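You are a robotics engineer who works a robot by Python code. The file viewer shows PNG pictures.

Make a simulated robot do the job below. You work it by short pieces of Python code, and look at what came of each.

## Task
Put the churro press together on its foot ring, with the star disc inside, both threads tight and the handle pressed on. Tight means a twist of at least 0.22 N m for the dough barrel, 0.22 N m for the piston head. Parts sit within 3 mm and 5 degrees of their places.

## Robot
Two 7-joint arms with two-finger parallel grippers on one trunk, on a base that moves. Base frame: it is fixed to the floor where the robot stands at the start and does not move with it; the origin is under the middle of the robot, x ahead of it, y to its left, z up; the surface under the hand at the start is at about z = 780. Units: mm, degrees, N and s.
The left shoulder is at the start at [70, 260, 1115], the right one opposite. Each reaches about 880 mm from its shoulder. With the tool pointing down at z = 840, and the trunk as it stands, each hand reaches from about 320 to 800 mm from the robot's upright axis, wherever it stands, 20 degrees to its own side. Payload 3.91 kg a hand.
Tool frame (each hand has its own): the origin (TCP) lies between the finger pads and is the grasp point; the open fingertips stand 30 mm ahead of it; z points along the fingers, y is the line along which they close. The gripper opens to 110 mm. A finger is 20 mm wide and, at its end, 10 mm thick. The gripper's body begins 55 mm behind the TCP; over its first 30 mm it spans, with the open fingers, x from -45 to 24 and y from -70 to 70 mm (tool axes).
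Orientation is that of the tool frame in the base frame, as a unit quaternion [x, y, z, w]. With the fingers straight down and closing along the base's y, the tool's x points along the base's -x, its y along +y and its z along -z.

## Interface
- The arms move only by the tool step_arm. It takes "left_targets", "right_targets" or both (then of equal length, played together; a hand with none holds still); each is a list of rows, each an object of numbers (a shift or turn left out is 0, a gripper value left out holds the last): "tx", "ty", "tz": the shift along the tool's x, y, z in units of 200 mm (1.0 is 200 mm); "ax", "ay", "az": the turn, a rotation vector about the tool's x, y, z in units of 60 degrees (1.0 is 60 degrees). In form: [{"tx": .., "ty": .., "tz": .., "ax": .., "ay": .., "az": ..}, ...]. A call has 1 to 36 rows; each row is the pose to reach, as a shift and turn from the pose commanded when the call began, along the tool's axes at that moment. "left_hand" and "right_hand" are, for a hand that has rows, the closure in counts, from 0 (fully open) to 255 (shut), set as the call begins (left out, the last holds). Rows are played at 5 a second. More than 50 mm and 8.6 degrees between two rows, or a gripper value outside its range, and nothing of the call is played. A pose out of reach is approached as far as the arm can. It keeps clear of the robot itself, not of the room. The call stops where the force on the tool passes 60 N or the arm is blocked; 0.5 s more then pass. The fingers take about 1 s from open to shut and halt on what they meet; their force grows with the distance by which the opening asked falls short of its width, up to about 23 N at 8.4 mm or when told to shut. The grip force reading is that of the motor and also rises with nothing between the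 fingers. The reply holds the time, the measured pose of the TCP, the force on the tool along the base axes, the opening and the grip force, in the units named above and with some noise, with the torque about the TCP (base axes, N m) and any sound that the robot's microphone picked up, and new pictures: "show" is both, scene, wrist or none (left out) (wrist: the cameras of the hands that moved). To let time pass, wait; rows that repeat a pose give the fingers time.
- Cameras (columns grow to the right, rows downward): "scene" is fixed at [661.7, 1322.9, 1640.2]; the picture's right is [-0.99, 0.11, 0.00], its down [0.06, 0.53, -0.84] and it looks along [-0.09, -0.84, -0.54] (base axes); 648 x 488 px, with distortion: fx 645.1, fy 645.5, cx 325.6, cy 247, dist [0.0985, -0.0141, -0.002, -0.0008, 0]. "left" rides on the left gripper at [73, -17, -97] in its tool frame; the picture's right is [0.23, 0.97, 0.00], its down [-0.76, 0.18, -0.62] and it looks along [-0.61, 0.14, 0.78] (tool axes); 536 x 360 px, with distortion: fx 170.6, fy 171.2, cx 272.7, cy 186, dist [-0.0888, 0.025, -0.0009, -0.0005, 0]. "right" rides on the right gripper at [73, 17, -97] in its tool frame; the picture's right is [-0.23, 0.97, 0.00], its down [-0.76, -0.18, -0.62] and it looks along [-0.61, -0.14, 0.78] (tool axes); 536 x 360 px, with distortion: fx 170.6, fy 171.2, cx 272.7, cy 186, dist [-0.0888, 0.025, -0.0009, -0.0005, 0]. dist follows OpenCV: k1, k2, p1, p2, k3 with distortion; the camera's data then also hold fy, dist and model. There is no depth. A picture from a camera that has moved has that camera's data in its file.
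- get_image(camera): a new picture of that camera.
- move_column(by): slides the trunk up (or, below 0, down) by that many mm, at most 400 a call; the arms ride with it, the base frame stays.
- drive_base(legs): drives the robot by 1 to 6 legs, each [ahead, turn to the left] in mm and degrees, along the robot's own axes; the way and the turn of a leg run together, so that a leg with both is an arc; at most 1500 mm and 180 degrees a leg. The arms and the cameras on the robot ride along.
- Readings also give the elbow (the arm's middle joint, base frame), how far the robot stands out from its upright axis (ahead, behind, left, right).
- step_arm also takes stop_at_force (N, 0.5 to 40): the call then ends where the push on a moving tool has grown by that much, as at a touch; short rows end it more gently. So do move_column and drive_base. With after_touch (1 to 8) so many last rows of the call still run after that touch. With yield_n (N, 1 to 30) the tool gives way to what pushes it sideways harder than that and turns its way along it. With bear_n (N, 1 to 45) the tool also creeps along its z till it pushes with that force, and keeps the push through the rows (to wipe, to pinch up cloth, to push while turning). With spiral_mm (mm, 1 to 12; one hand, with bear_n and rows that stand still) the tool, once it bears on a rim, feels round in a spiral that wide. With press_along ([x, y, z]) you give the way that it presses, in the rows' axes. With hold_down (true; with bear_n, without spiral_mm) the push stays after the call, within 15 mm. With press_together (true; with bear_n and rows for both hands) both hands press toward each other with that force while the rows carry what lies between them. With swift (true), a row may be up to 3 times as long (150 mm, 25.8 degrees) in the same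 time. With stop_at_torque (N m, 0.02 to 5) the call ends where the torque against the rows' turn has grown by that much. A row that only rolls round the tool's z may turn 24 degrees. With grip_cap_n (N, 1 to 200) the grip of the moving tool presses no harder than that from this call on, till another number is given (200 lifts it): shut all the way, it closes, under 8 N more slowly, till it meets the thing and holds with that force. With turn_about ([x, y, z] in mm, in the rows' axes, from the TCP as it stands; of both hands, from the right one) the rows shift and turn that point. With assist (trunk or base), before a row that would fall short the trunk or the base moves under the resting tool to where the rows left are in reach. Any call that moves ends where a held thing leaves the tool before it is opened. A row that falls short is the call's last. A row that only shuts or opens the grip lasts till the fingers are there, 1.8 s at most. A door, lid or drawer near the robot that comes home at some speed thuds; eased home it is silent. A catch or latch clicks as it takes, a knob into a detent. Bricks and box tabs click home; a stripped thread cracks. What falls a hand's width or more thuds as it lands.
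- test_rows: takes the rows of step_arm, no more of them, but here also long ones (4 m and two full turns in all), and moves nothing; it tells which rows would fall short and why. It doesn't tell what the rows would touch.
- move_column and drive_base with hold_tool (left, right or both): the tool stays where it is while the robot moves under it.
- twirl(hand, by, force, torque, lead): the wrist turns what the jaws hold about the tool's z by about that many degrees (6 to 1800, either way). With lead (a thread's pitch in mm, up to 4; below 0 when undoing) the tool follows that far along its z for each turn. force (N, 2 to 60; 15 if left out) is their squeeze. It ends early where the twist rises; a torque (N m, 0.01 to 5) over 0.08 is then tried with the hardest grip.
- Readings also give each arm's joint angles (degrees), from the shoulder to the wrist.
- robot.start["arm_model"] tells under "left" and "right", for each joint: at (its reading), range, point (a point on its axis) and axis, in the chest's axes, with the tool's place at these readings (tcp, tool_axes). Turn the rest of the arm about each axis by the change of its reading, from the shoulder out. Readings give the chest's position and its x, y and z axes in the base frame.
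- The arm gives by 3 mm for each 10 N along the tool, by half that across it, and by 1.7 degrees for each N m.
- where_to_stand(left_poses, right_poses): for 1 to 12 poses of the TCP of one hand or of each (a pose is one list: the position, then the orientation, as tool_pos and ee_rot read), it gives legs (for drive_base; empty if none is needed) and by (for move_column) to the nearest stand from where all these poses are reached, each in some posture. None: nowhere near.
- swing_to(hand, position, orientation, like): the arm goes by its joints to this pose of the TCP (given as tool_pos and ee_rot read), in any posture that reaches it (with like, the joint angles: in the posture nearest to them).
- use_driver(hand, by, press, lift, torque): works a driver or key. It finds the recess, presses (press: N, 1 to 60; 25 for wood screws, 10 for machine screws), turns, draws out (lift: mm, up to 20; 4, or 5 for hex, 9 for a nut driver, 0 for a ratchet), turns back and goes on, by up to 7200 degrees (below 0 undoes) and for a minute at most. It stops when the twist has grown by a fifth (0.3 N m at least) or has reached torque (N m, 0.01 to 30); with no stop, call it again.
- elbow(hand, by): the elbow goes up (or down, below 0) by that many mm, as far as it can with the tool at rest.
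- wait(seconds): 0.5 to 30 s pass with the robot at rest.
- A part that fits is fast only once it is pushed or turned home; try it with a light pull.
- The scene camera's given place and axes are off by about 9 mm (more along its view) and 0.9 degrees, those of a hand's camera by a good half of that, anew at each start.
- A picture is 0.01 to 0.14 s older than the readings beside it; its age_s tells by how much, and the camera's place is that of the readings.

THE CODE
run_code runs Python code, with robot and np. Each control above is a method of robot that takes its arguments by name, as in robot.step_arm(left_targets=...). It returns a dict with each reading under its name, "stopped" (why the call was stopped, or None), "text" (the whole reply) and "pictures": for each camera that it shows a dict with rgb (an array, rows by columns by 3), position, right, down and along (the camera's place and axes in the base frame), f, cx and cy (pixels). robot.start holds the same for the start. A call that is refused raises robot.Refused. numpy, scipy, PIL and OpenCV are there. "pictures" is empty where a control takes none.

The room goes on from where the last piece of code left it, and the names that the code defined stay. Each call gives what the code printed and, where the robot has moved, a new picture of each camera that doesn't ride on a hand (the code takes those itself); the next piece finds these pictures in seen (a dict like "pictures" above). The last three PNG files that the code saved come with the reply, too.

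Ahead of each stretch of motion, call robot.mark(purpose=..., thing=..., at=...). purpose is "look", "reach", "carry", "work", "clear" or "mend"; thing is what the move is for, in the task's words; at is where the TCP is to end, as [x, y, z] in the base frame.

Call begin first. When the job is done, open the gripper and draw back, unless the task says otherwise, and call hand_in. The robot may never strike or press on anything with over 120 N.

Request:
begin()

```text
The code runs in /workdir/runs/start0.
time_s: 0.0
left_tool_pos: [518.0, 396.0, 1112.4]
left_ee_rot: [0.0, 1.0, 0.0, 0.001]
left_ft_force: [0.0, 0.1, 0.4]
left_wrist_torque: [-0.02, 0.0, 0.01]
left_grip_width: 110.2
left_grasp_force: 0.1
left_joint angles: [-33.8, 146.7, 37.1, 89.4, -77.0, 44.1, 129.4]
left_elbow: [272.1, 454.2, 1373.5]
right_tool_pos: [383.3, -57.0, 1135.9]
right_ee_rot: [0.001, 1.0, -0.001, 0.0]
right_ft_force: [-0.6, 0.5, -0.2]
right_wrist_torque: [-0.01, 0.02, 0.04]
right_grip_width: 110.0
right_grasp_force: 0.1
right_joint angles: [151.4, 9.1, -112.8, 112.7, -51.9, 51.0, -160.9]
right_elbow: [263.4, -295.6, 1441.3]
trunk travel left (down, up): [-625.0, 315.0]
robot x, y, heading: [-0.4, -0.4, -0.0]
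stands out: [572.0, 284.0, 536.0, 364.0]
chest position: [-0.5, 0.9, 1114.7]
chest axes: [[1.0, 0.0, -0.0002], [0.0, 1.0, -0.0001], [0.0002, 0.0001, 1.0]]
at 0 s; pictures: scene
```

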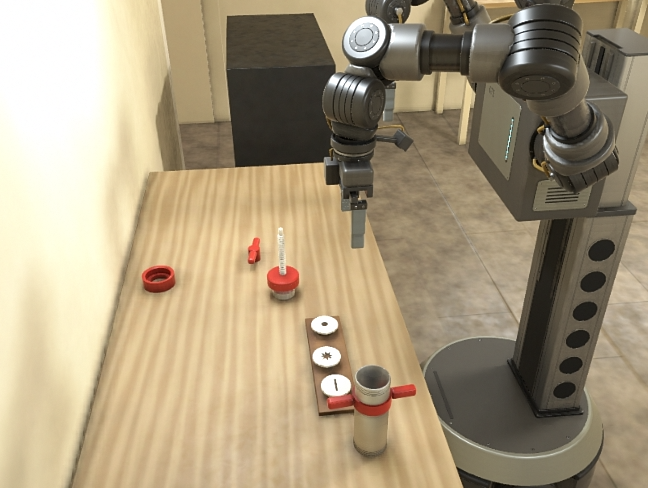

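```python
import numpy as np, cv2
from PIL import Image
print(robot.start.keys())
print(robot.start['text'] if 'text' in robot.start else '')
P={}
for c in ['scene','left','right']:
    r=robot.get_image(camera=c)
    print(r.keys())
    p=r['pictures'][c]; P[c]=p
    print({k:v for k,v in p.items() if k!='rgb'})
im=Image.fromarray(P['scene']['rgb']).crop((120,200,450,480)).resize((1320,1120),Image.LANCZOS); im.save('s.png')
Image.fromarray(P['left']['rgb']).resize((1072,720),Image.LANCZOS).save('l.png')
Image.fromarray(P['right']['rgb']).resize((1072,720),Image.LANCZOS).save('r.png')
print(robot.start['arm_model'])
```

```text
dict_keys(['stopped', 'text', 'time_s', 'left_tool_pos', 'left_ee_rot', 'left_ft_force', 'left_wrist_torque', 'left_grip_width', 'left_grasp_force', 'left_joint angles', 'left_elbow', 'right_tool_pos', 'right_ee_rot', 'right_ft_force', 'right_wrist_torque', 'right_grip_width', 'right_grasp_force', 'right_joint angles', 'right_elbow', 'trunk travel left (down, up)', 'robot x, y, heading', 'stands out', 'chest position', 'chest axes', 'pictures', 'arm_model'])
time_s: 0.0
left_tool_pos: [518.0, 396.0, 1112.4]
left_ee_rot: [0.0, 1.0, 0.0, 0.001]
left_ft_force: [0.0, 0.1, 0.4]
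left_wrist_torque: [-0.02, 0.0, 0.01]
left_grip_width: 110.2
left_grasp_force: 0.1
left_joint angles: [-33.8, 146.7, 37.1, 89.4, -77.0, 44.1, 129.4]
left_elbow: [272.1, 454.2, 1373.5]
right_tool_pos: [383.3, -57.0, 1135.9]
right_ee_rot: [0.001, 1.0, -0.001, 0.0]
right_ft_force: [-0.6, 0.5, -0.2]
right_wrist_torque: [-0.01, 0.02, 0.04]
right_grip_width: 110.0
right_grasp_force: 0.1
right_joint angles: [151.4, 9.1, -112.8, 112.7, -51.9, 51.0, -160.9]
right_elbow: [263.4, -295.6, 1441.3]
trunk travel left (down, up): [-625.0, 315.0]
robot x, y, heading: [-0.4, -0.4, -0.0]
stands out: [572.0, 284.0, 536.0, 364.0]
chest position: [-0.5, 0.9, 1114.7]
chest axes: [[1.0, 0.0, -0.0002], [0.0, 1.0, -0.0001], [0.0002, 0.0001, 1.0]]
dict_keys(['stopped', 'text', 'taken', 'pictures'])
{'position': array([ 661.7, 1322.9, 1640.2]), 'right': array([-0.9943,  0.1066,  0.    ]), 'down': array([ 0.0573,  0.5343, -0.8434]), 'along': array([-0.0899, -0.8386, -0.5373]), 'f': 645.1, 'cx': 325.6, 'cy': 247.0, 'fy': 645.5, 'dist': array([ 0.0985, -0.0141, -0.002 , -0.0008,  0.    ]), 'model': 'radial', 'age_s': 0.13}
dict_keys(['stopped', 'text', 'taken', 'pictures'])
{'position': array([ 446.5,  379.1, 1208.3]), 'right': array([-0.2268,  0.974 ,  0.001 ]), 'down': array([0.7615, 0.1767, 0.6235]), 'along': array([ 0.6072,  0.1422, -0.7818]), 'f': 170.6, 'cx': 272.7, 'cy': 186.0, 'fy': 171.2, 'dist': array([-0.0888,  0.025 , -0.0009, -0.0005,  0.    ]), 'model': 'radial', 'age_s': 0.135}
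dict_keys(['stopped', 'text', 'taken', 'pictures'])
{'position': array([ 308.7,  -39.4, 1233.6]), 'right': array([0.226 , 0.9741, 0.    ]), 'down': array([ 0.7612, -0.1767,  0.624 ]), 'along': array([ 0.6078, -0.141 , -0.7815]), 'f': 170.6, 'cx': 272.7, 'cy': 186.0, 'fy': 171.2, 'dist': array([-0.0888,  0.025 , -0.0009, -0.0005,  0.    ]), 'model': 'radial', 'age_s': 0.127}
{'left': {'at': [-33.81, 146.68, 37.1, 89.4, -77.02, 44.11, 129.43], 'range': [[-66.0, 170.0], [-23.0, 147.0], [-147.0, 147.0], [2.0, 144.0], [-84.0, 84.0], [-115.0, 115.0], [-172.0, 172.0]], 'point': [[69.8, 187.6, 0.1], [69.8, 260.0, 0.1], [122.6, 322.4, 78.9], [272.0, 452.2, 257.7], [483.8, 353.8, 241.9], [518.1, 395.5, 186.2], [518.1, 395.5, 131.2]], 'axis': [[0.0, -1.0, -0.0001], [0.831, 0.0001, -0.5563], [-0.4649, -0.5493, -0.6944], [0.2575, 0.6666, -0.6996], [-0.456, -0.5545, -0.6961], [-0.7723, 0.6352, -0.0001], [-0.0001, -0.0001, 1.0]], 'slides': [False, False, False, False, False, False, False], 'tcp': [518.2, 395.5, -3.8], 'tool_axes': [[-1.0, 0.0, -0.0001], [0.0, 1.0, 0.0001], [0.0001, 0.0001, -1.0]]}, 'right': {'at': [151.37, 9.09, -112.82, 112.7, -51.94, 51.01, -160.94], 'range': [[-66.0, 170.0], [-23.0, 147.0], [-147.0, 147.0], [2.0, 144.0], [-84.0, 84.0], [-115.0, 115.0], [-172.0, 172.0]], 'point': [[69.8, -187.9, 0.1], [69.8, -260.3, 0.0], [123.5, -278.2, 98.4], [261.5, -291.9, 326.2], [325.4, -76.5, 260.3], [382.4, -56.8, 211.6], [382.4, -56.8, 156.6]], 'axis': [[0.0, -1.0, -0.0001], [0.8778, 0.0001, -0.479], [0.473, -0.158, 0.8668], [-0.7798, 0.3829, 0.4953], [0.5946, 0.2054, 0.7773], [-0.3265, 0.9452, 0.0], [0.0001, 0.0, -1.0]], 'slides': [False, False, False, False, False, False, False], 'tcp': [382.4, -56.8, 21.6], 'tool_axes': [[-1.0, 0.0, -0.0001], [0.0, 1.0, 0.0], [0.0001, 0.0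, -1.0]]}}
at 0 s; pictures: s.png, l.png, r.png
```

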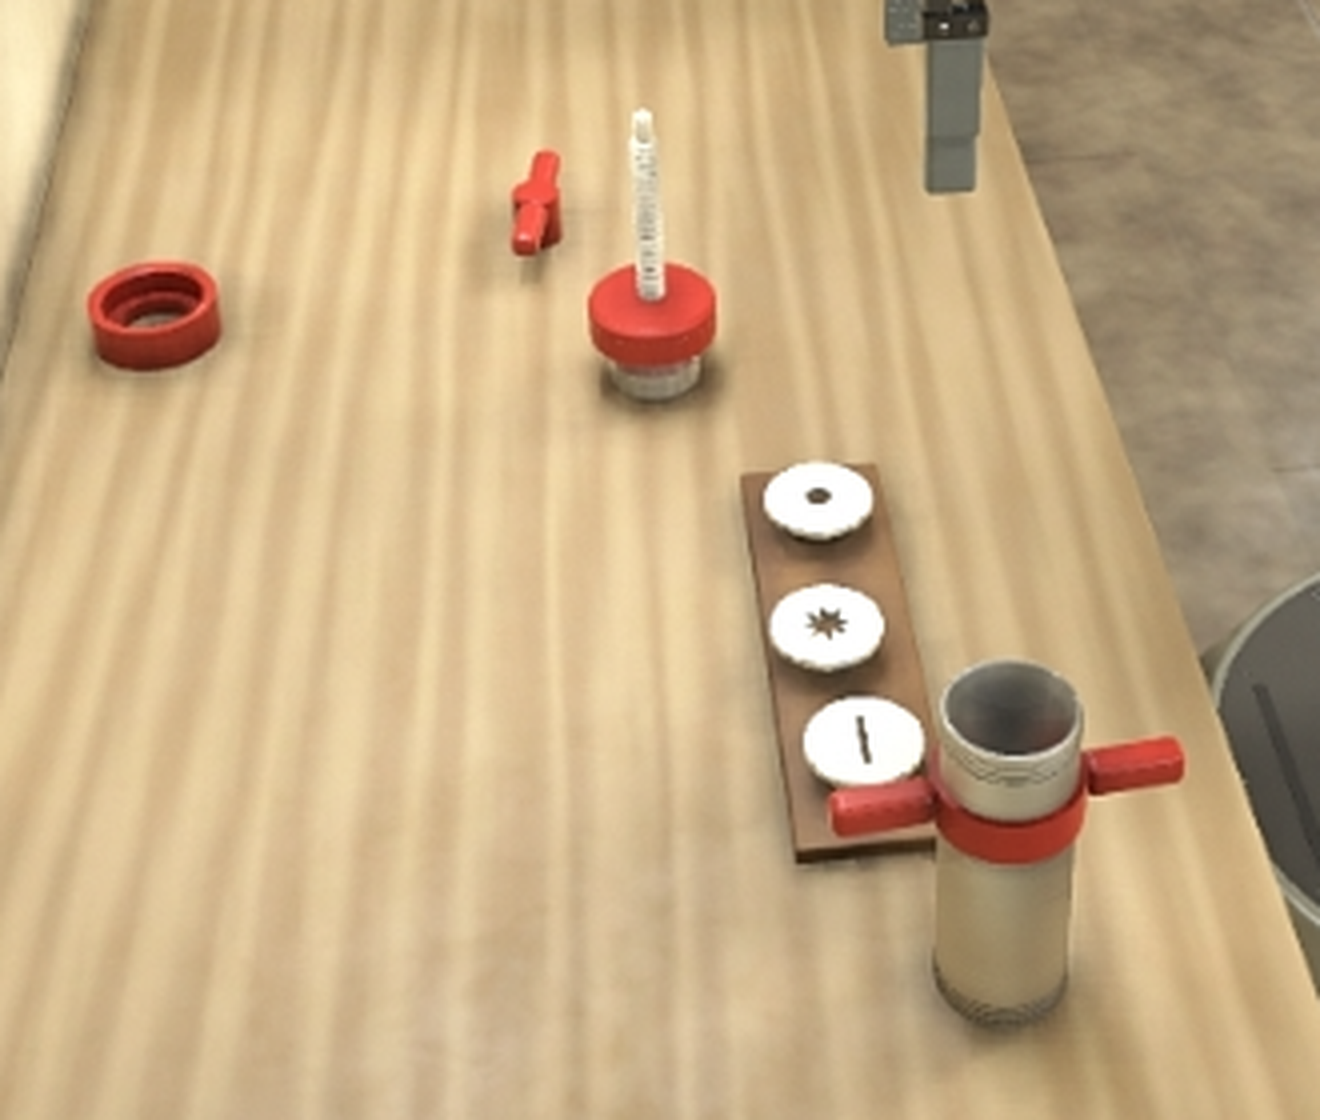

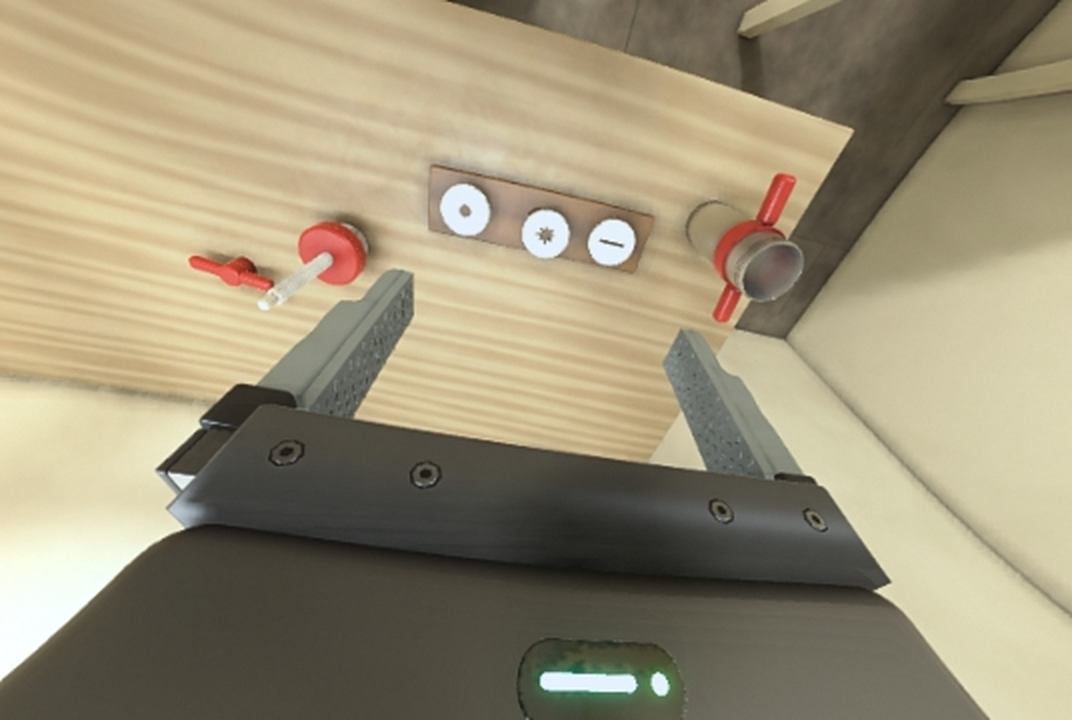

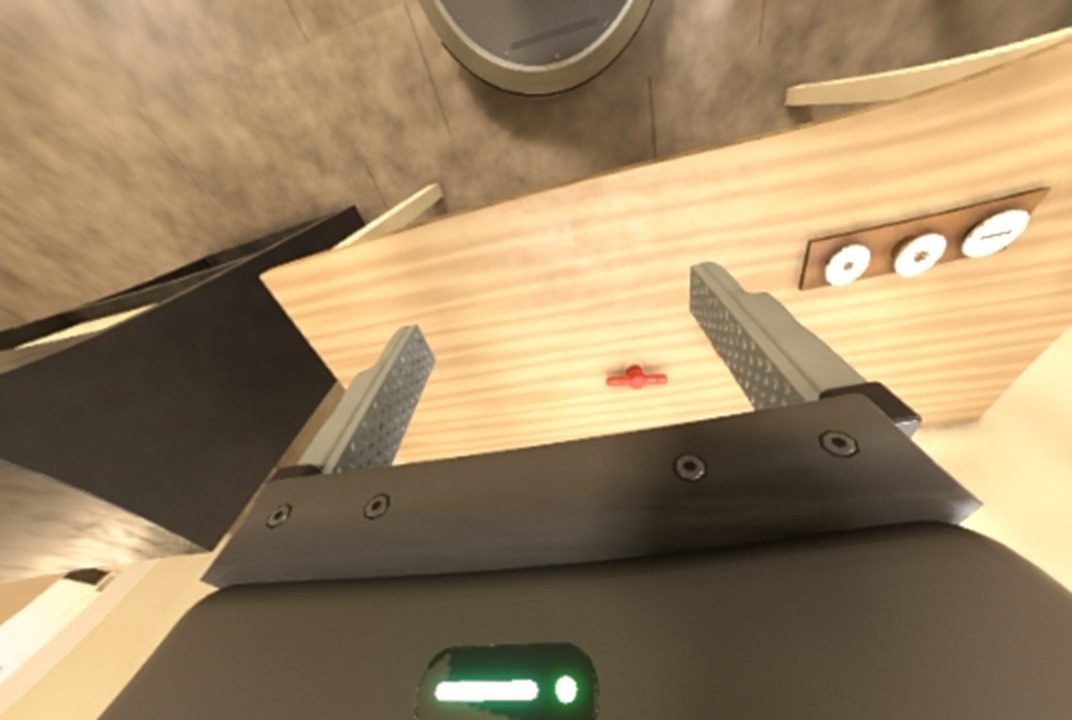

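```python
from scipy.spatial.transform import Rotation as Rot
def grab(c,n=6):
    ims=[]
    for i in range(n):
        p=robot.get_image(camera=c)['pictures'][c]; ims.append(p['rgb'].astype(np.float32))
    p=dict(p); p['rgb']=np.clip(np.mean(ims,0),0,255).astype(np.uint8); return p
def KD(p):
    return np.array([[p['f'],0,p['cx']],[0,p.get('fy',p['f']),p['cy']],[0,0,1.]]), np.array(p['dist'],float)
def Rm(p):
    M=np.array([p['right'],p['down'],p['along']],float)
    u,s,vt=np.linalg.svd(M); return u@vt
def ray(p,u,v):
    K,D=KD(p)
    x=cv2.undistortPointsIter(np.array([[[u,v]]],float),K,D,None,None,(cv2.TERM_CRITERIA_COUNT|cv2.TERM_CRITERIA_EPS,100,1e-9))[0,0]
    d=Rm(p).T@np.array([x[0],x[1],1.]); return np.array(p['position'],float), d/np.linalg.norm(d)
def onz(p,u,v,z):
    o,d=ray(p,u,v); return o+d*(z-o[2])/d[2]
def proj(p,X):
    K,D=KD(p); X=np.atleast_2d(np.array(X,float))
    Y=(X-p['position'])@Rm(p).T
    return cv2.projectPoints(Y,np.zeros(3),np.zeros(3),K,D)[0][:,0]
def tri(*obs):
    A=np.zeros((3,3));b=np.zeros(3);rs=[]
    for p,u,v in obs:
        o,d=ray(p,u,v);M=np.eye(3)-np.outer(d,d);A+=M;b+=M@o;rs.append((o,M))
    X=np.linalg.solve(A,b); return X.round(1),[round(float(np.linalg.norm(M@(X-o))),1) for o,M in rs]
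def crop(p,box,s,name,grid=10,pts=None,gamma=None):
    x0,y0,x1,y1=box
    a=p['rgb']
    if gamma: a=(255*(a/255.)**gamma).astype(np.uint8)
    M=np.array([[s,0,-x0*s],[0,s,-y0*s]],float)  # pixel centre u -> (u-x0)*s
    im=cv2.warpAffine(a,M,(int((x1-x0)*s),int((y1-y0)*s)),flags=cv2.INTER_CUBIC)
    if grid:
        for x in range(int(np.ceil(x0/grid)*grid),x1,grid):
            X=int((x-x0)*s); cv2.line(im,(X,0),(X,8),(0,0,255),1); cv2.putText(im,str(x),(X-10,20),0,0.35,(0,0,255),1)
        for y in range(int(np.ceil(y0/grid)*grid),y1,grid):
            Y=int((y-y0)*s); cv2.line(im,(0,Y),(8,Y),(0,0,255),1); cv2.putText(im,str(y),(10,Y+4),0,0.35,(0,0,255),1)
    if pts is not None:
        for q in pts:
            cv2.circle(im,(int(round((q[0]-x0)*s)),int(round((q[1]-y0)*s))),1,(0,255,0),-1)
    if name: Image.fromarray(im).save(name)
    return im
S0=grab('scene',10);L0=grab('left',10);R0=grab('right',10)
crop(S0,(130,215,310,315),7,'a.png')
crop(S0,(295,305,425,465),7,'b.png')
crop(L0,(85,70,415,180),4,'c.png')
```

```text
at 0 s; pictures: a.png, b.png, c.png
```

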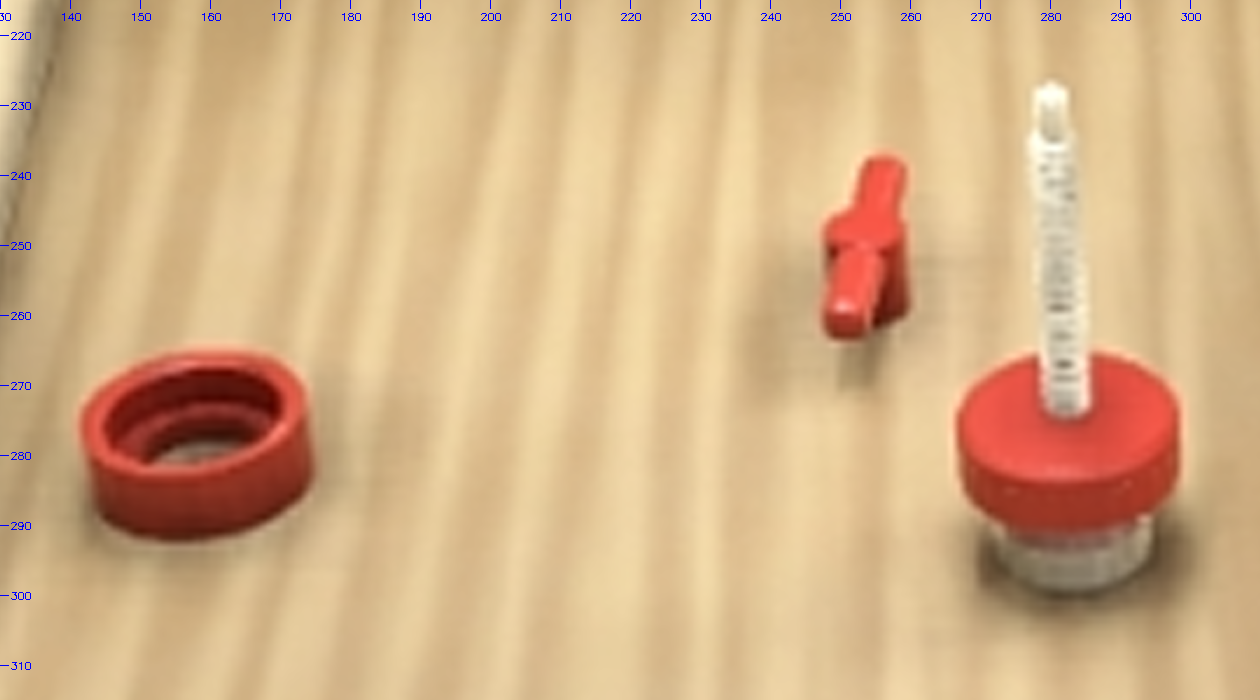

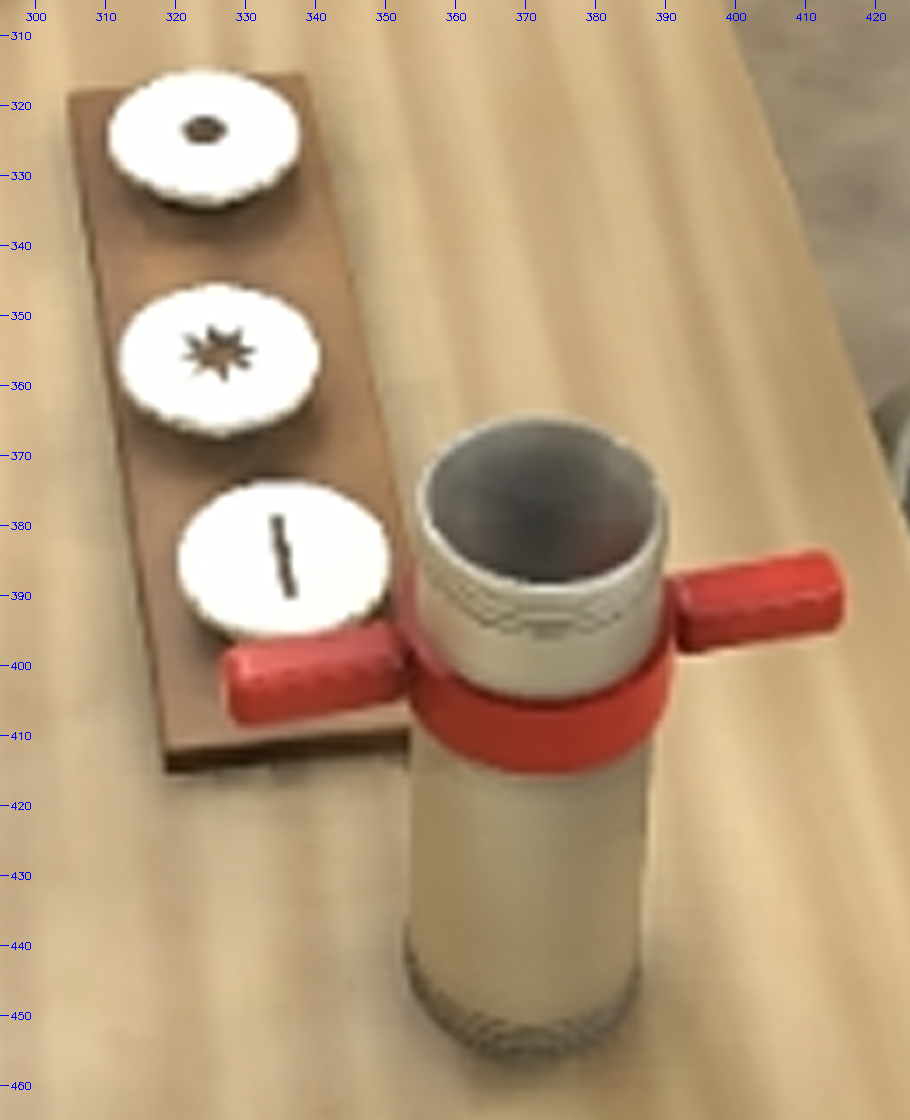

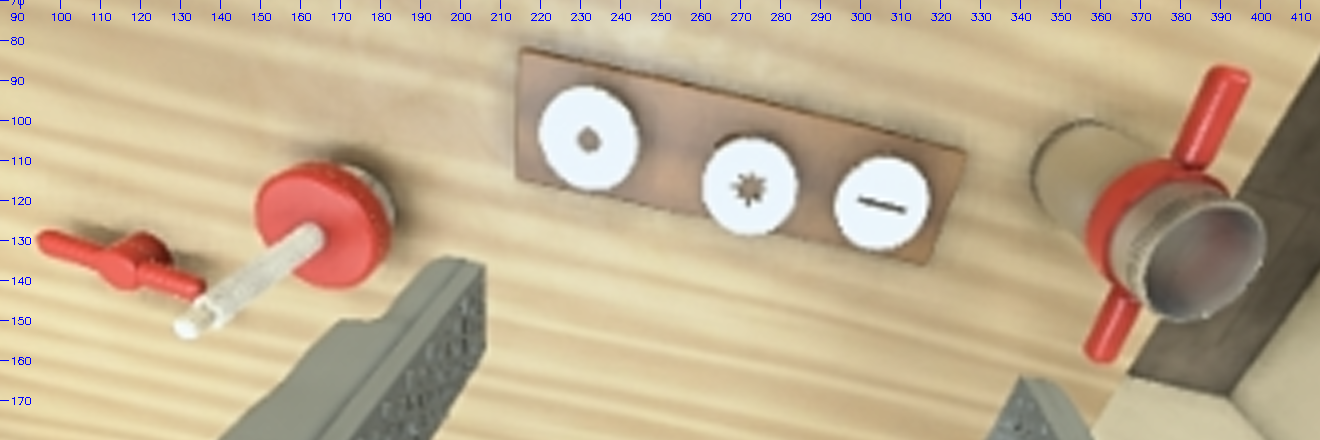

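```python
crop(R0,(290,80,536,210),5,'a.png')
def px(box,s,X,Y): return box[0]+X/s, box[1]+Y/s
A=lambda X,Y:(S0,*px((130,215),7,X,Y))
B=lambda X,Y:(S0,*px((295,305),7,X,Y))
C=lambda X,Y:(L0,*px((85,70),4,X,Y))
print('round',tri(B(204,130),C(589,140)))
print('star',tri(B(219,353),C(749,188)))
print('slot',tri(B(283,556),C(882,205)))
print('barrel top',tri(B(541,502),C(1203,260)))
print('rod top',tri(A(1050,92),C(184,328)))
print('rod base',tri(A(1066,410),C(314,234)))
print('handle top',tri(A(865,222),C(125,266)))
print('board corners',tri(B(68,92),C(518,178)),tri(B(303,75),C(523,48)),tri(B(165,752),C(928,266)))
print('wing ends',tri(B(232,685),C(1100,355)),tri(B(835,590),C(1230,75)))
for z in (780,800,805,810): print(z,onz(*A(193,413),z), onz(*A(203,478),z))
```

```text
round (array([555.5, 312.7, 809.5]), [0.9, 0.9])
star (array([561.5, 405. , 808.1]), [0.4, 0.4])
slot (array([553.2, 482.7, 808.1]), [0.7, 0.7])
barrel top (array([509.1, 595.9, 930.4]), [1.8, 1.8])
rod top (array([632. , 164.3, 949. ]), [1.8, 1.8])
rod base (array([631.4, 165.7, 835.3]), [1.5, 1.5])
handle top (array([691. ,  24.8, 815.7]), [5.1, 5.1])
board corners (array([591.3, 269.8, 791.8]), [1.5, 1.5]) (array([520.6, 270. , 792.5]), [1.6, 1.6]) (array([588. , 529.1, 790.7]), [0.9, 0.9])
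wing ends (array([579.2, 604.1, 889.9]), [1.4, 1.4]) (array([440.3, 589. , 890.2]), [0.1, 0.1])
780 [916.59407508  54.86517359 780.        ] [909.33824738  92.58575091 780.        ]
800 [910.66768412  84.34749924 800.        ] [903.58055737 121.1910578  800.        ]
805 [909.18608638  91.71808065 805.        ] [902.14113487 128.34238452 805.        ]
810 [907.70448864  99.08866207 810.        ] [900.70171237 135.49371124 810.        ]
at 0 s; pictures: a.png
```

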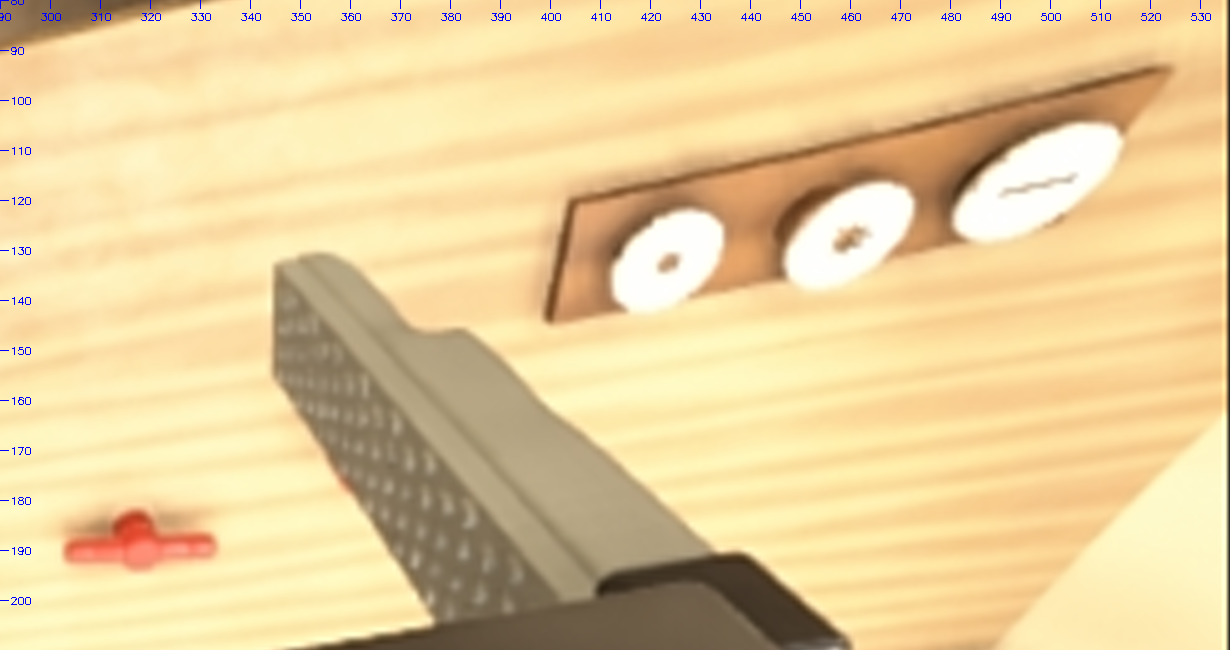

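```python
crop(S0,(305,60,445,260),5.5,'a.png')
for uv in [(150,172),(72,487),(110,330),(325,163),(462,487),(424,382)]:
    print(uv,onz(S0,*uv,783).round(0))
print('L corner',onz(L0,427,64,783), onz(L0,325,228,783))
print('R corner',onz(R0,131,137,783))
for uv in [(421,385),(603,430),(510,337)]: print(onz(S0,*uv,300).round())
def hor(u,v,y=396):
    o,d=ray(S0,u,v); X=o+d*(y-o[1])/d[1]; return X
for nm,uv in dict(cam=(403,141),box=(326,158),box2=(326,182)).items(): print(nm,hor(*uv).round())
print(proj(S0,[[446.5,379.1,1208.3],[518,396+60,1082.4],[518,396-60,1082.4]]))
```

```text
(150, 172) [ 996. -485.  783.]
(72, 487) [979. 626. 783.]
(110, 330) [988. 251. 783.]
(325, 163) [ 468. -496.  783.]
(462, 487) [382. 695. 783.]
(424, 382) [386. 468. 783.]
L corner [378.28983738 703.26132472 783.        ] [939.74761101 711.3256071  783.        ]
R corner [ 391.6096643  -478.19165236  783.        ]
[243.  -3. 300.]
[-194.  202.  300.]
[ -84. -182.  300.]
cam [ 440.  396. 1235.]
box [ 562.  396. 1212.]
box2 [ 562.  396. 1170.]
[[395.96682996 152.34173471]
 [356.92387606 246.41297988]
 [346.92924186 210.14572897]]
at 0 s; pictures: a.png
```

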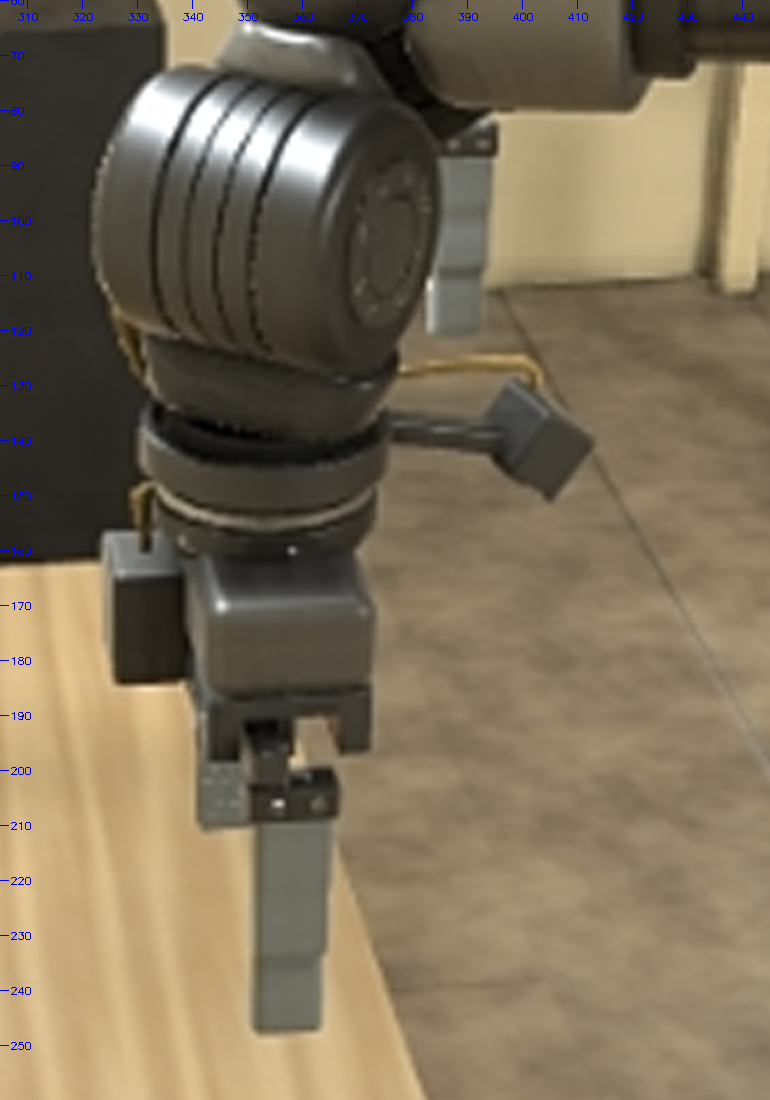

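```python
CAM={'left':dict(t=np.array([73,-17,-97.]),M=np.array([[0.23,0.97,0],[-0.76,0.18,-0.62],[-0.61,0.14,0.78]])),
     'right':dict(t=np.array([73,17,-97.]),M=np.array([[-0.23,0.97,0],[-0.76,-0.18,-0.62],[-0.61,-0.14,0.78]]))}
for h in ('left','right'):
    ps=[robot.get_image(camera=h)['pictures'][h] for i in range(8)]
    pos=np.array([p['position'] for p in ps]); print(pos.mean(0),pos.std(0))
    print(np.array([p['along'] for p in ps]).std(0))
    R=Rot.from_quat(robot.start[h+'_ee_rot']).as_matrix()
    print(R.T@(pos.mean(0)-robot.start[h+'_tool_pos']), Rm(ps[0])@R)
def toolcam(h,p):
    q=dict(p); q['position']=CAM[h]['t']; q['right'],q['down'],q['along']=CAM[h]['M']; return q
ims=[]
for h,p in (('left',L0),('right',R0)):
    q=toolcam(h,p)
    pts=[[x,y,z] for x in(-10,10) for y in (-55,55) for z in np.arange(-30,31,5)]+[[10,y,30] for y in (-65,65)]
    uv=proj(q,pts)
    crop(p,(110,115,430,245),4.5,h+'.png',pts=uv)
```

```text
[ 446.5  379.1 1208.3] [0.00000000e+00 5.68434189e-14 0.00000000e+00]
[1.11022302e-16 0.00000000e+00 0.00000000e+00]
[ 71.30805719 -16.9        -96.04280806] [[ 0.22679496  0.97394145 -0.0014501 ]
 [-0.76278493  0.17669826 -0.6220425 ]
 [-0.60557675  0.14218222  0.78298213]]
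[ 308.7  -39.4 1233.6] [0.00000000e+00 0.00000000e+00 2.27373675e-13]
[0.00000000e+00 0.00000000e+00 1.11022302e-16]
[ 74.63485533  17.25533029 -97.73485533] [[-0.22408798  0.9745669  -0.00198322]
 [-0.76157972 -0.17638359 -0.62360657]
 [-0.60809613 -0.13823236  0.78173583]]
at 0 s; pictures: left.png, right.png
```

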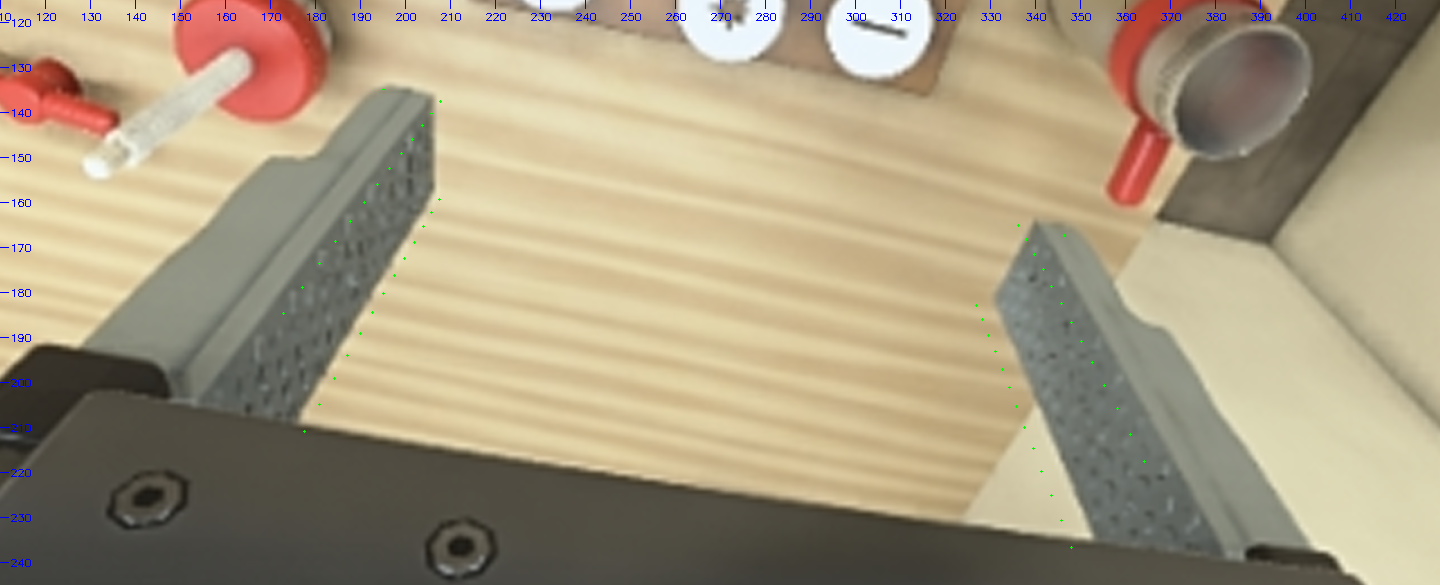

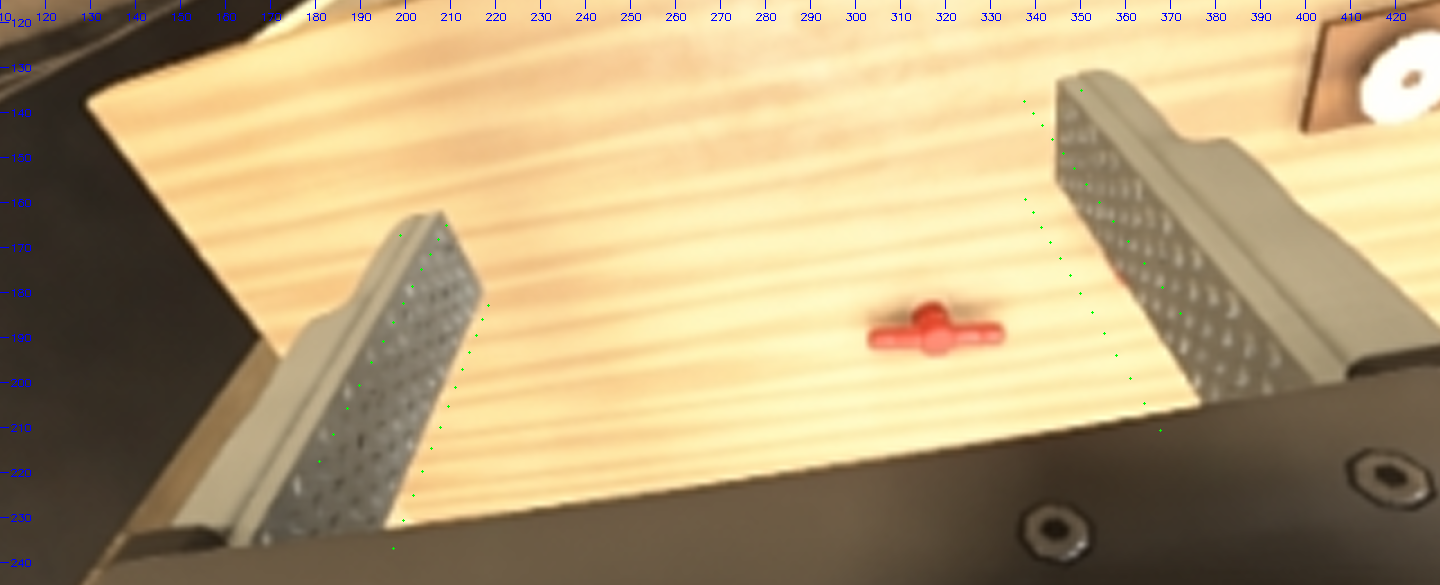

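```python
from scipy.spatial.transform import Slerp
from scipy.interpolate import CubicSpline
last=robot.start; LOG=[]
def Rdown(az):
    a=np.radians(az); x=np.array([np.cos(a),np.sin(a),0]); z=np.array([0,0,-1.]); return np.c_[x,np.cross(z,x),z]
def Rtilt(psi,th):
    a,t=np.radians([psi,th]); z=np.array([np.cos(t)*np.cos(a),np.cos(t)*np.sin(a),-np.sin(t)]); x=np.array([np.sin(t)*np.cos(a),np.sin(t)*np.sin(a),np.cos(t)]); return np.c_[x,np.cross(z,x),z]
def meas(h,r=None):
    r=r or last; return np.array(r[h+'_tool_pos'],float), Rot.from_quat(r[h+'_ee_rot']).as_matrix()
def torows(p0,R0,poses):
    out=[]
    for p,R in poses:
        t=R0.T@(np.array(p)-p0)/200; a=Rot.from_matrix(R0.T@R).as_rotvec(degrees=True)/60
        out.append(dict(tx=float(t[0]),ty=float(t[1]),tz=float(t[2]),ax=float(a[0]),ay=float(a[1]),az=float(a[2])))
    return out
def path(way,n=None,v=35,w=7.0):
    # smooth path through poses, eased at both ends
    P=np.array([q[0] for q in way],float); Rs=Rot.from_matrix([q[1] for q in way])
    d=[max(np.linalg.norm(P[i+1]-P[i])/v,np.degrees((Rs[i].inv()*Rs[i+1]).magnitude())/w,1e-3) for i in range(len(P)-1)]
    s=np.r_[0,np.cumsum(d)]
    from scipy.interpolate import PchipInterpolator
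    f=PchipInterpolator(s,P) if len(P)>2 else (lambda t:P[0]+(P[1]-P[0])*t/s[-1])
    sl=Slerp(s,Rs)
    if n is None: n=max(2,int(np.ceil(s[-1]))+2)
    e=min(0.5,2.0/n); u=np.arange(1,n+1)/n
    g=np.where(u<e,u*u/(2*e),np.where(u>1-e,1-e-(1-u)**2/(2*e),u-e/2))/(1-e)
    return [(f(t),sl(t).as_matrix()) for t in np.clip(g*s[-1],0,s[-1])]
def show(r,hs=('left','right')):
    print('t',r['time_s'],'stopped:',r['stopped'])
    for h in hs:
        p,R=meas(h,r)
        print(h,p,'az %.1f'%np.degrees(np.arctan2(R[1,0],R[0,0])),'z',R[:,2].round(3),'F',r[h+'_ft_force'],'T',r[h+'_wrist_torque'],'w',r[h+'_grip_width'],'g',r[h+'_grasp_force'],'J',r[h+'_joint angles'])
    for l in r['text'].split('\n'):
        if not l.startswith(('left_','right_','time_s','trunk','robot x','stands','chest')): print('  |',l)
CMD={h:meas(h) for h in('left','right')}
def go(left=None,right=None,n=None,v=35,w=7.0,test=False,**kw):
    global last
    ways={h:[CMD[h]]+list(x) for h,x in(('left',left),('right',right)) if x is not None}
    if n is None: n=max(len(path(x,None,v,w)) for x in ways.values())
    args={h+'_targets':torows(*CMD[h],path(x,n,v,w)) for h,x in ways.items()}
    if test:
        r=robot.test_rows(**args); print(n,r['text']); return r
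    r=robot.step_arm(**args,**kw); last=r; LOG.append(r)
    for h,x in ways.items():
        CMD[h]=(np.array(x[-1][0],float),x[-1][1]) if not r['stopped'] else meas(h)
    show(r,tuple(ways)); return r
def cnt(w): return int(round(255*(1-w/110)))
VIEW={'left':[dict(p=L0,tcp=meas('left'),w=110.2)],'right':[dict(p=R0,tcp=meas('right'),w=110.0)]}
def view(h,n=5):
    p=grab(h,n); VIEW[h].append(dict(p=p,tcp=meas(h),w=last[h+'_grip_width'])); return p
robot.mark(purpose='reach',thing='star disc',at=[561,405,836])
r=go(left=[([558,404,920],Rdown(110))],left_hand=cnt(76))
L1=view('left')
p,R=meas('left'); print(R.T@(L1['position']-p), CMD['left'][1].T@(L1['position']-CMD['left'][0]))
crop(L1,(0,0,536,260),2.5,'a.png',grid=20)
```

```text
t 3.0 stopped: None
left [559.1 403.7 920.8] az 110.2 z [-0.006  0.002 -1.   ] F [0.0, 0.6, 0.5] T [0.05, -0.01, 0.07] w 75.9 g 0.0 J [-53.3, 145.0, 31.2, 91.8, -53.9, 28.4, 70.6]
  | left joints allow a turn about the tool's z of: [240.0, -110.0]
[ 72.00229253 -16.21409632 -95.94765735] [ 70.92466968 -15.04995782 -97.1       ]
at 3 s; pictures: scene, a.png
```

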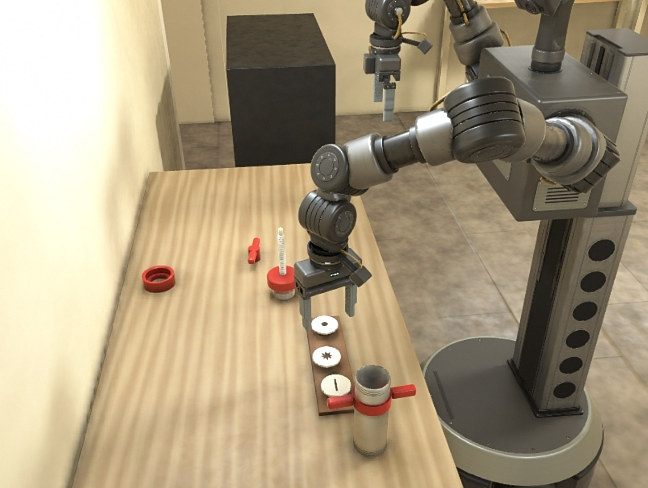

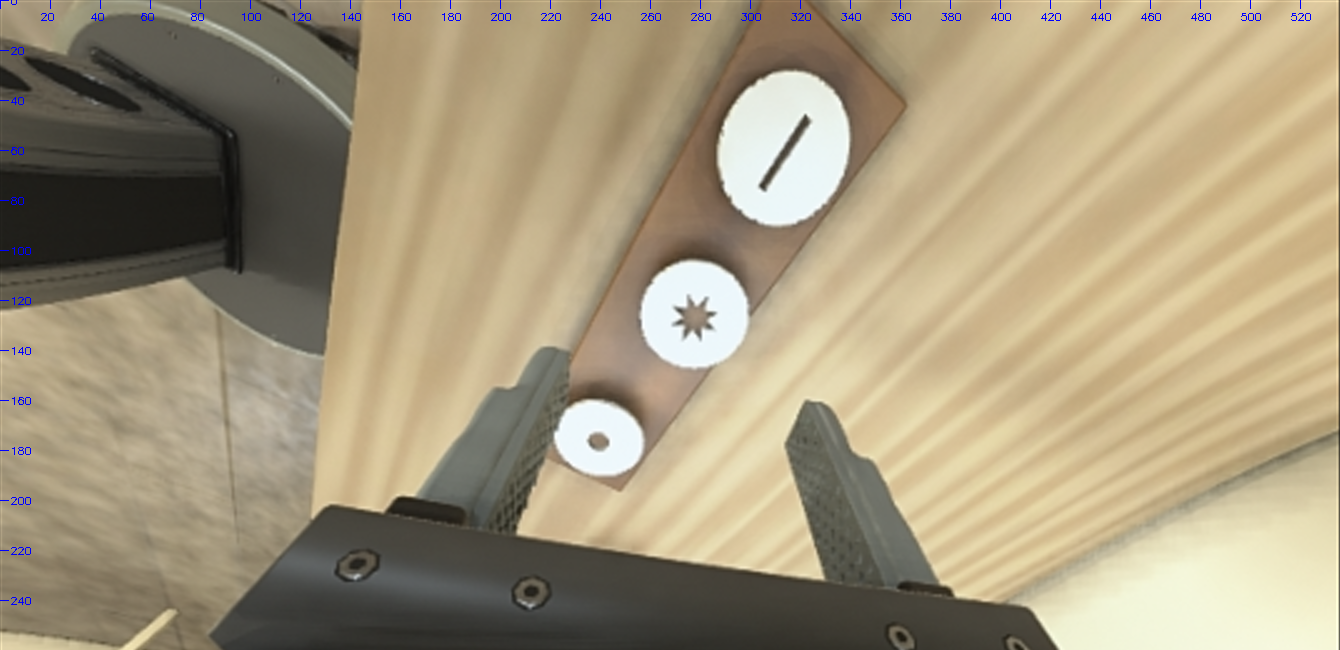

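```python
from scipy.ndimage import map_coordinates
from scipy.optimize import least_squares
def circ(c,r,ang):
    a=np.radians(ang); return np.c_[c[0]+r*np.cos(a),c[1]+r*np.sin(a),np.full(len(a),c[2])]
def edges(p,c,r,ang,feat,half=3.0,sign=-1):
    # subpixel edge along the outward normal; sign -1: feat falls outward
    F=feat(p['rgb'].astype(float)); uv=proj(p,circ(c,r,ang)); t=proj(p,circ(c,r,np.array(ang)+0.5))-uv
    nrm=np.c_[t[:,1],-t[:,0]]; nrm/=np.linalg.norm(nrm,axis=1)[:,None]
    cc=proj(p,c)[0]; nrm*=np.sign(((uv-cc)*nrm).sum(1))[:,None]
    s=np.arange(-half,half+.01,0.1); out=[]
    for q,n_ in zip(uv,nrm):
        L=q+s[:,None]*n_; f=map_coordinates(F,[L[:,1],L[:,0]],order=3)
        g=sign*np.gradient(f); i=np.argmax(g)
        if i<3 or i>len(s)-4: continue
        m=(g>0.5*g[i])&(abs(s-s[i])<1.5); out.append(q+n_*np.sum(s[m]*g[m])/g[m].sum())
    return np.array(out)
blue=lambda a:a[...,2]
def fitz(p,uv,z):
    X=np.array([onz(p,*q,z) for q in uv]); 
    f=least_squares(lambda x:np.linalg.norm(X[:,:2]-x[:2],axis=1)-x[2],[*X[:,:2].mean(0),25],loss='soft_l1',f_scale=0.5)
    return f.x,np.std(f.fun)
ANG=np.arange(0,360,10)
DISC={}
for nm,c in dict(round=[555.5,312.7,809],star=[561.5,405,808],slot=[553.2,482.7,808]).items():
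    for vn,p in dict(S0=S0,L0=L0,L1=L1,R0=R0).items():
        cc=np.array(c,float)
        if vn=='L1': cc=onz(p,*dict(round=(239.5,175),star=(278,125.5),slot=(313.5,60))[nm],808)
        if vn=='R0': cc=onz(p,*dict(round=(423.5,132),star=(459.5,127),slot=(497.5,116.5))[nm],808)
        r_=27
        for it in range(3):
            uv=edges(p,cc,r_,ANG,blue,half=3 if it==0 else 2); x,sd=fitz(p,uv,808); cc=np.r_[x[:2],808]; r_=x[2]
        DISC[nm,vn]=uv; print(nm,vn,x.round(2),round(sd,2),len(uv))
crop(L1,(205,95,350,200),9,'a.png',pts=np.r_[DISC['star','L1'],DISC['round','L1']])
a=crop(L0,(190,128,220,168),16,None,grid=5); b=crop(L0,(322,155,352,195),16,None,grid=5)
c=crop(L1,(208,132,238,172),16,None,grid=5); d=crop(L1,(305,152,335,192),16,None,grid=5)
Image.fromarray(np.vstack([np.hstack([a,b]),np.hstack([c,d])])).save('b.png')
```

```text
round S0 [556.25 311.84  27.84] 0.78 36
round L0 [554.97 312.58  27.17] 0.31 36
round L1 [557.6  315.23  27.17] 0.6 36
round R0 [552.89 320.67  28.54] 0.62 36
star S0 [562.2  405.89  27.71] 0.71 36
star L0 [560.91 405.45  27.2 ] 0.29 36
star L1 [563.82 407.69  26.88] 0.24 36
star R0 [559.32 415.1   29.23] 0.89 36
slot S0 [553.74 482.66  27.2 ] 0.45 36
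slot L0 [552.5  482.54  27.07] 0.32 36
slot L1 [555.72 484.59  26.81] 0.2 36
slot R0 [551.06 493.57  28.97] 1.11 36
at 3 s; pictures: a.png, b.png
```

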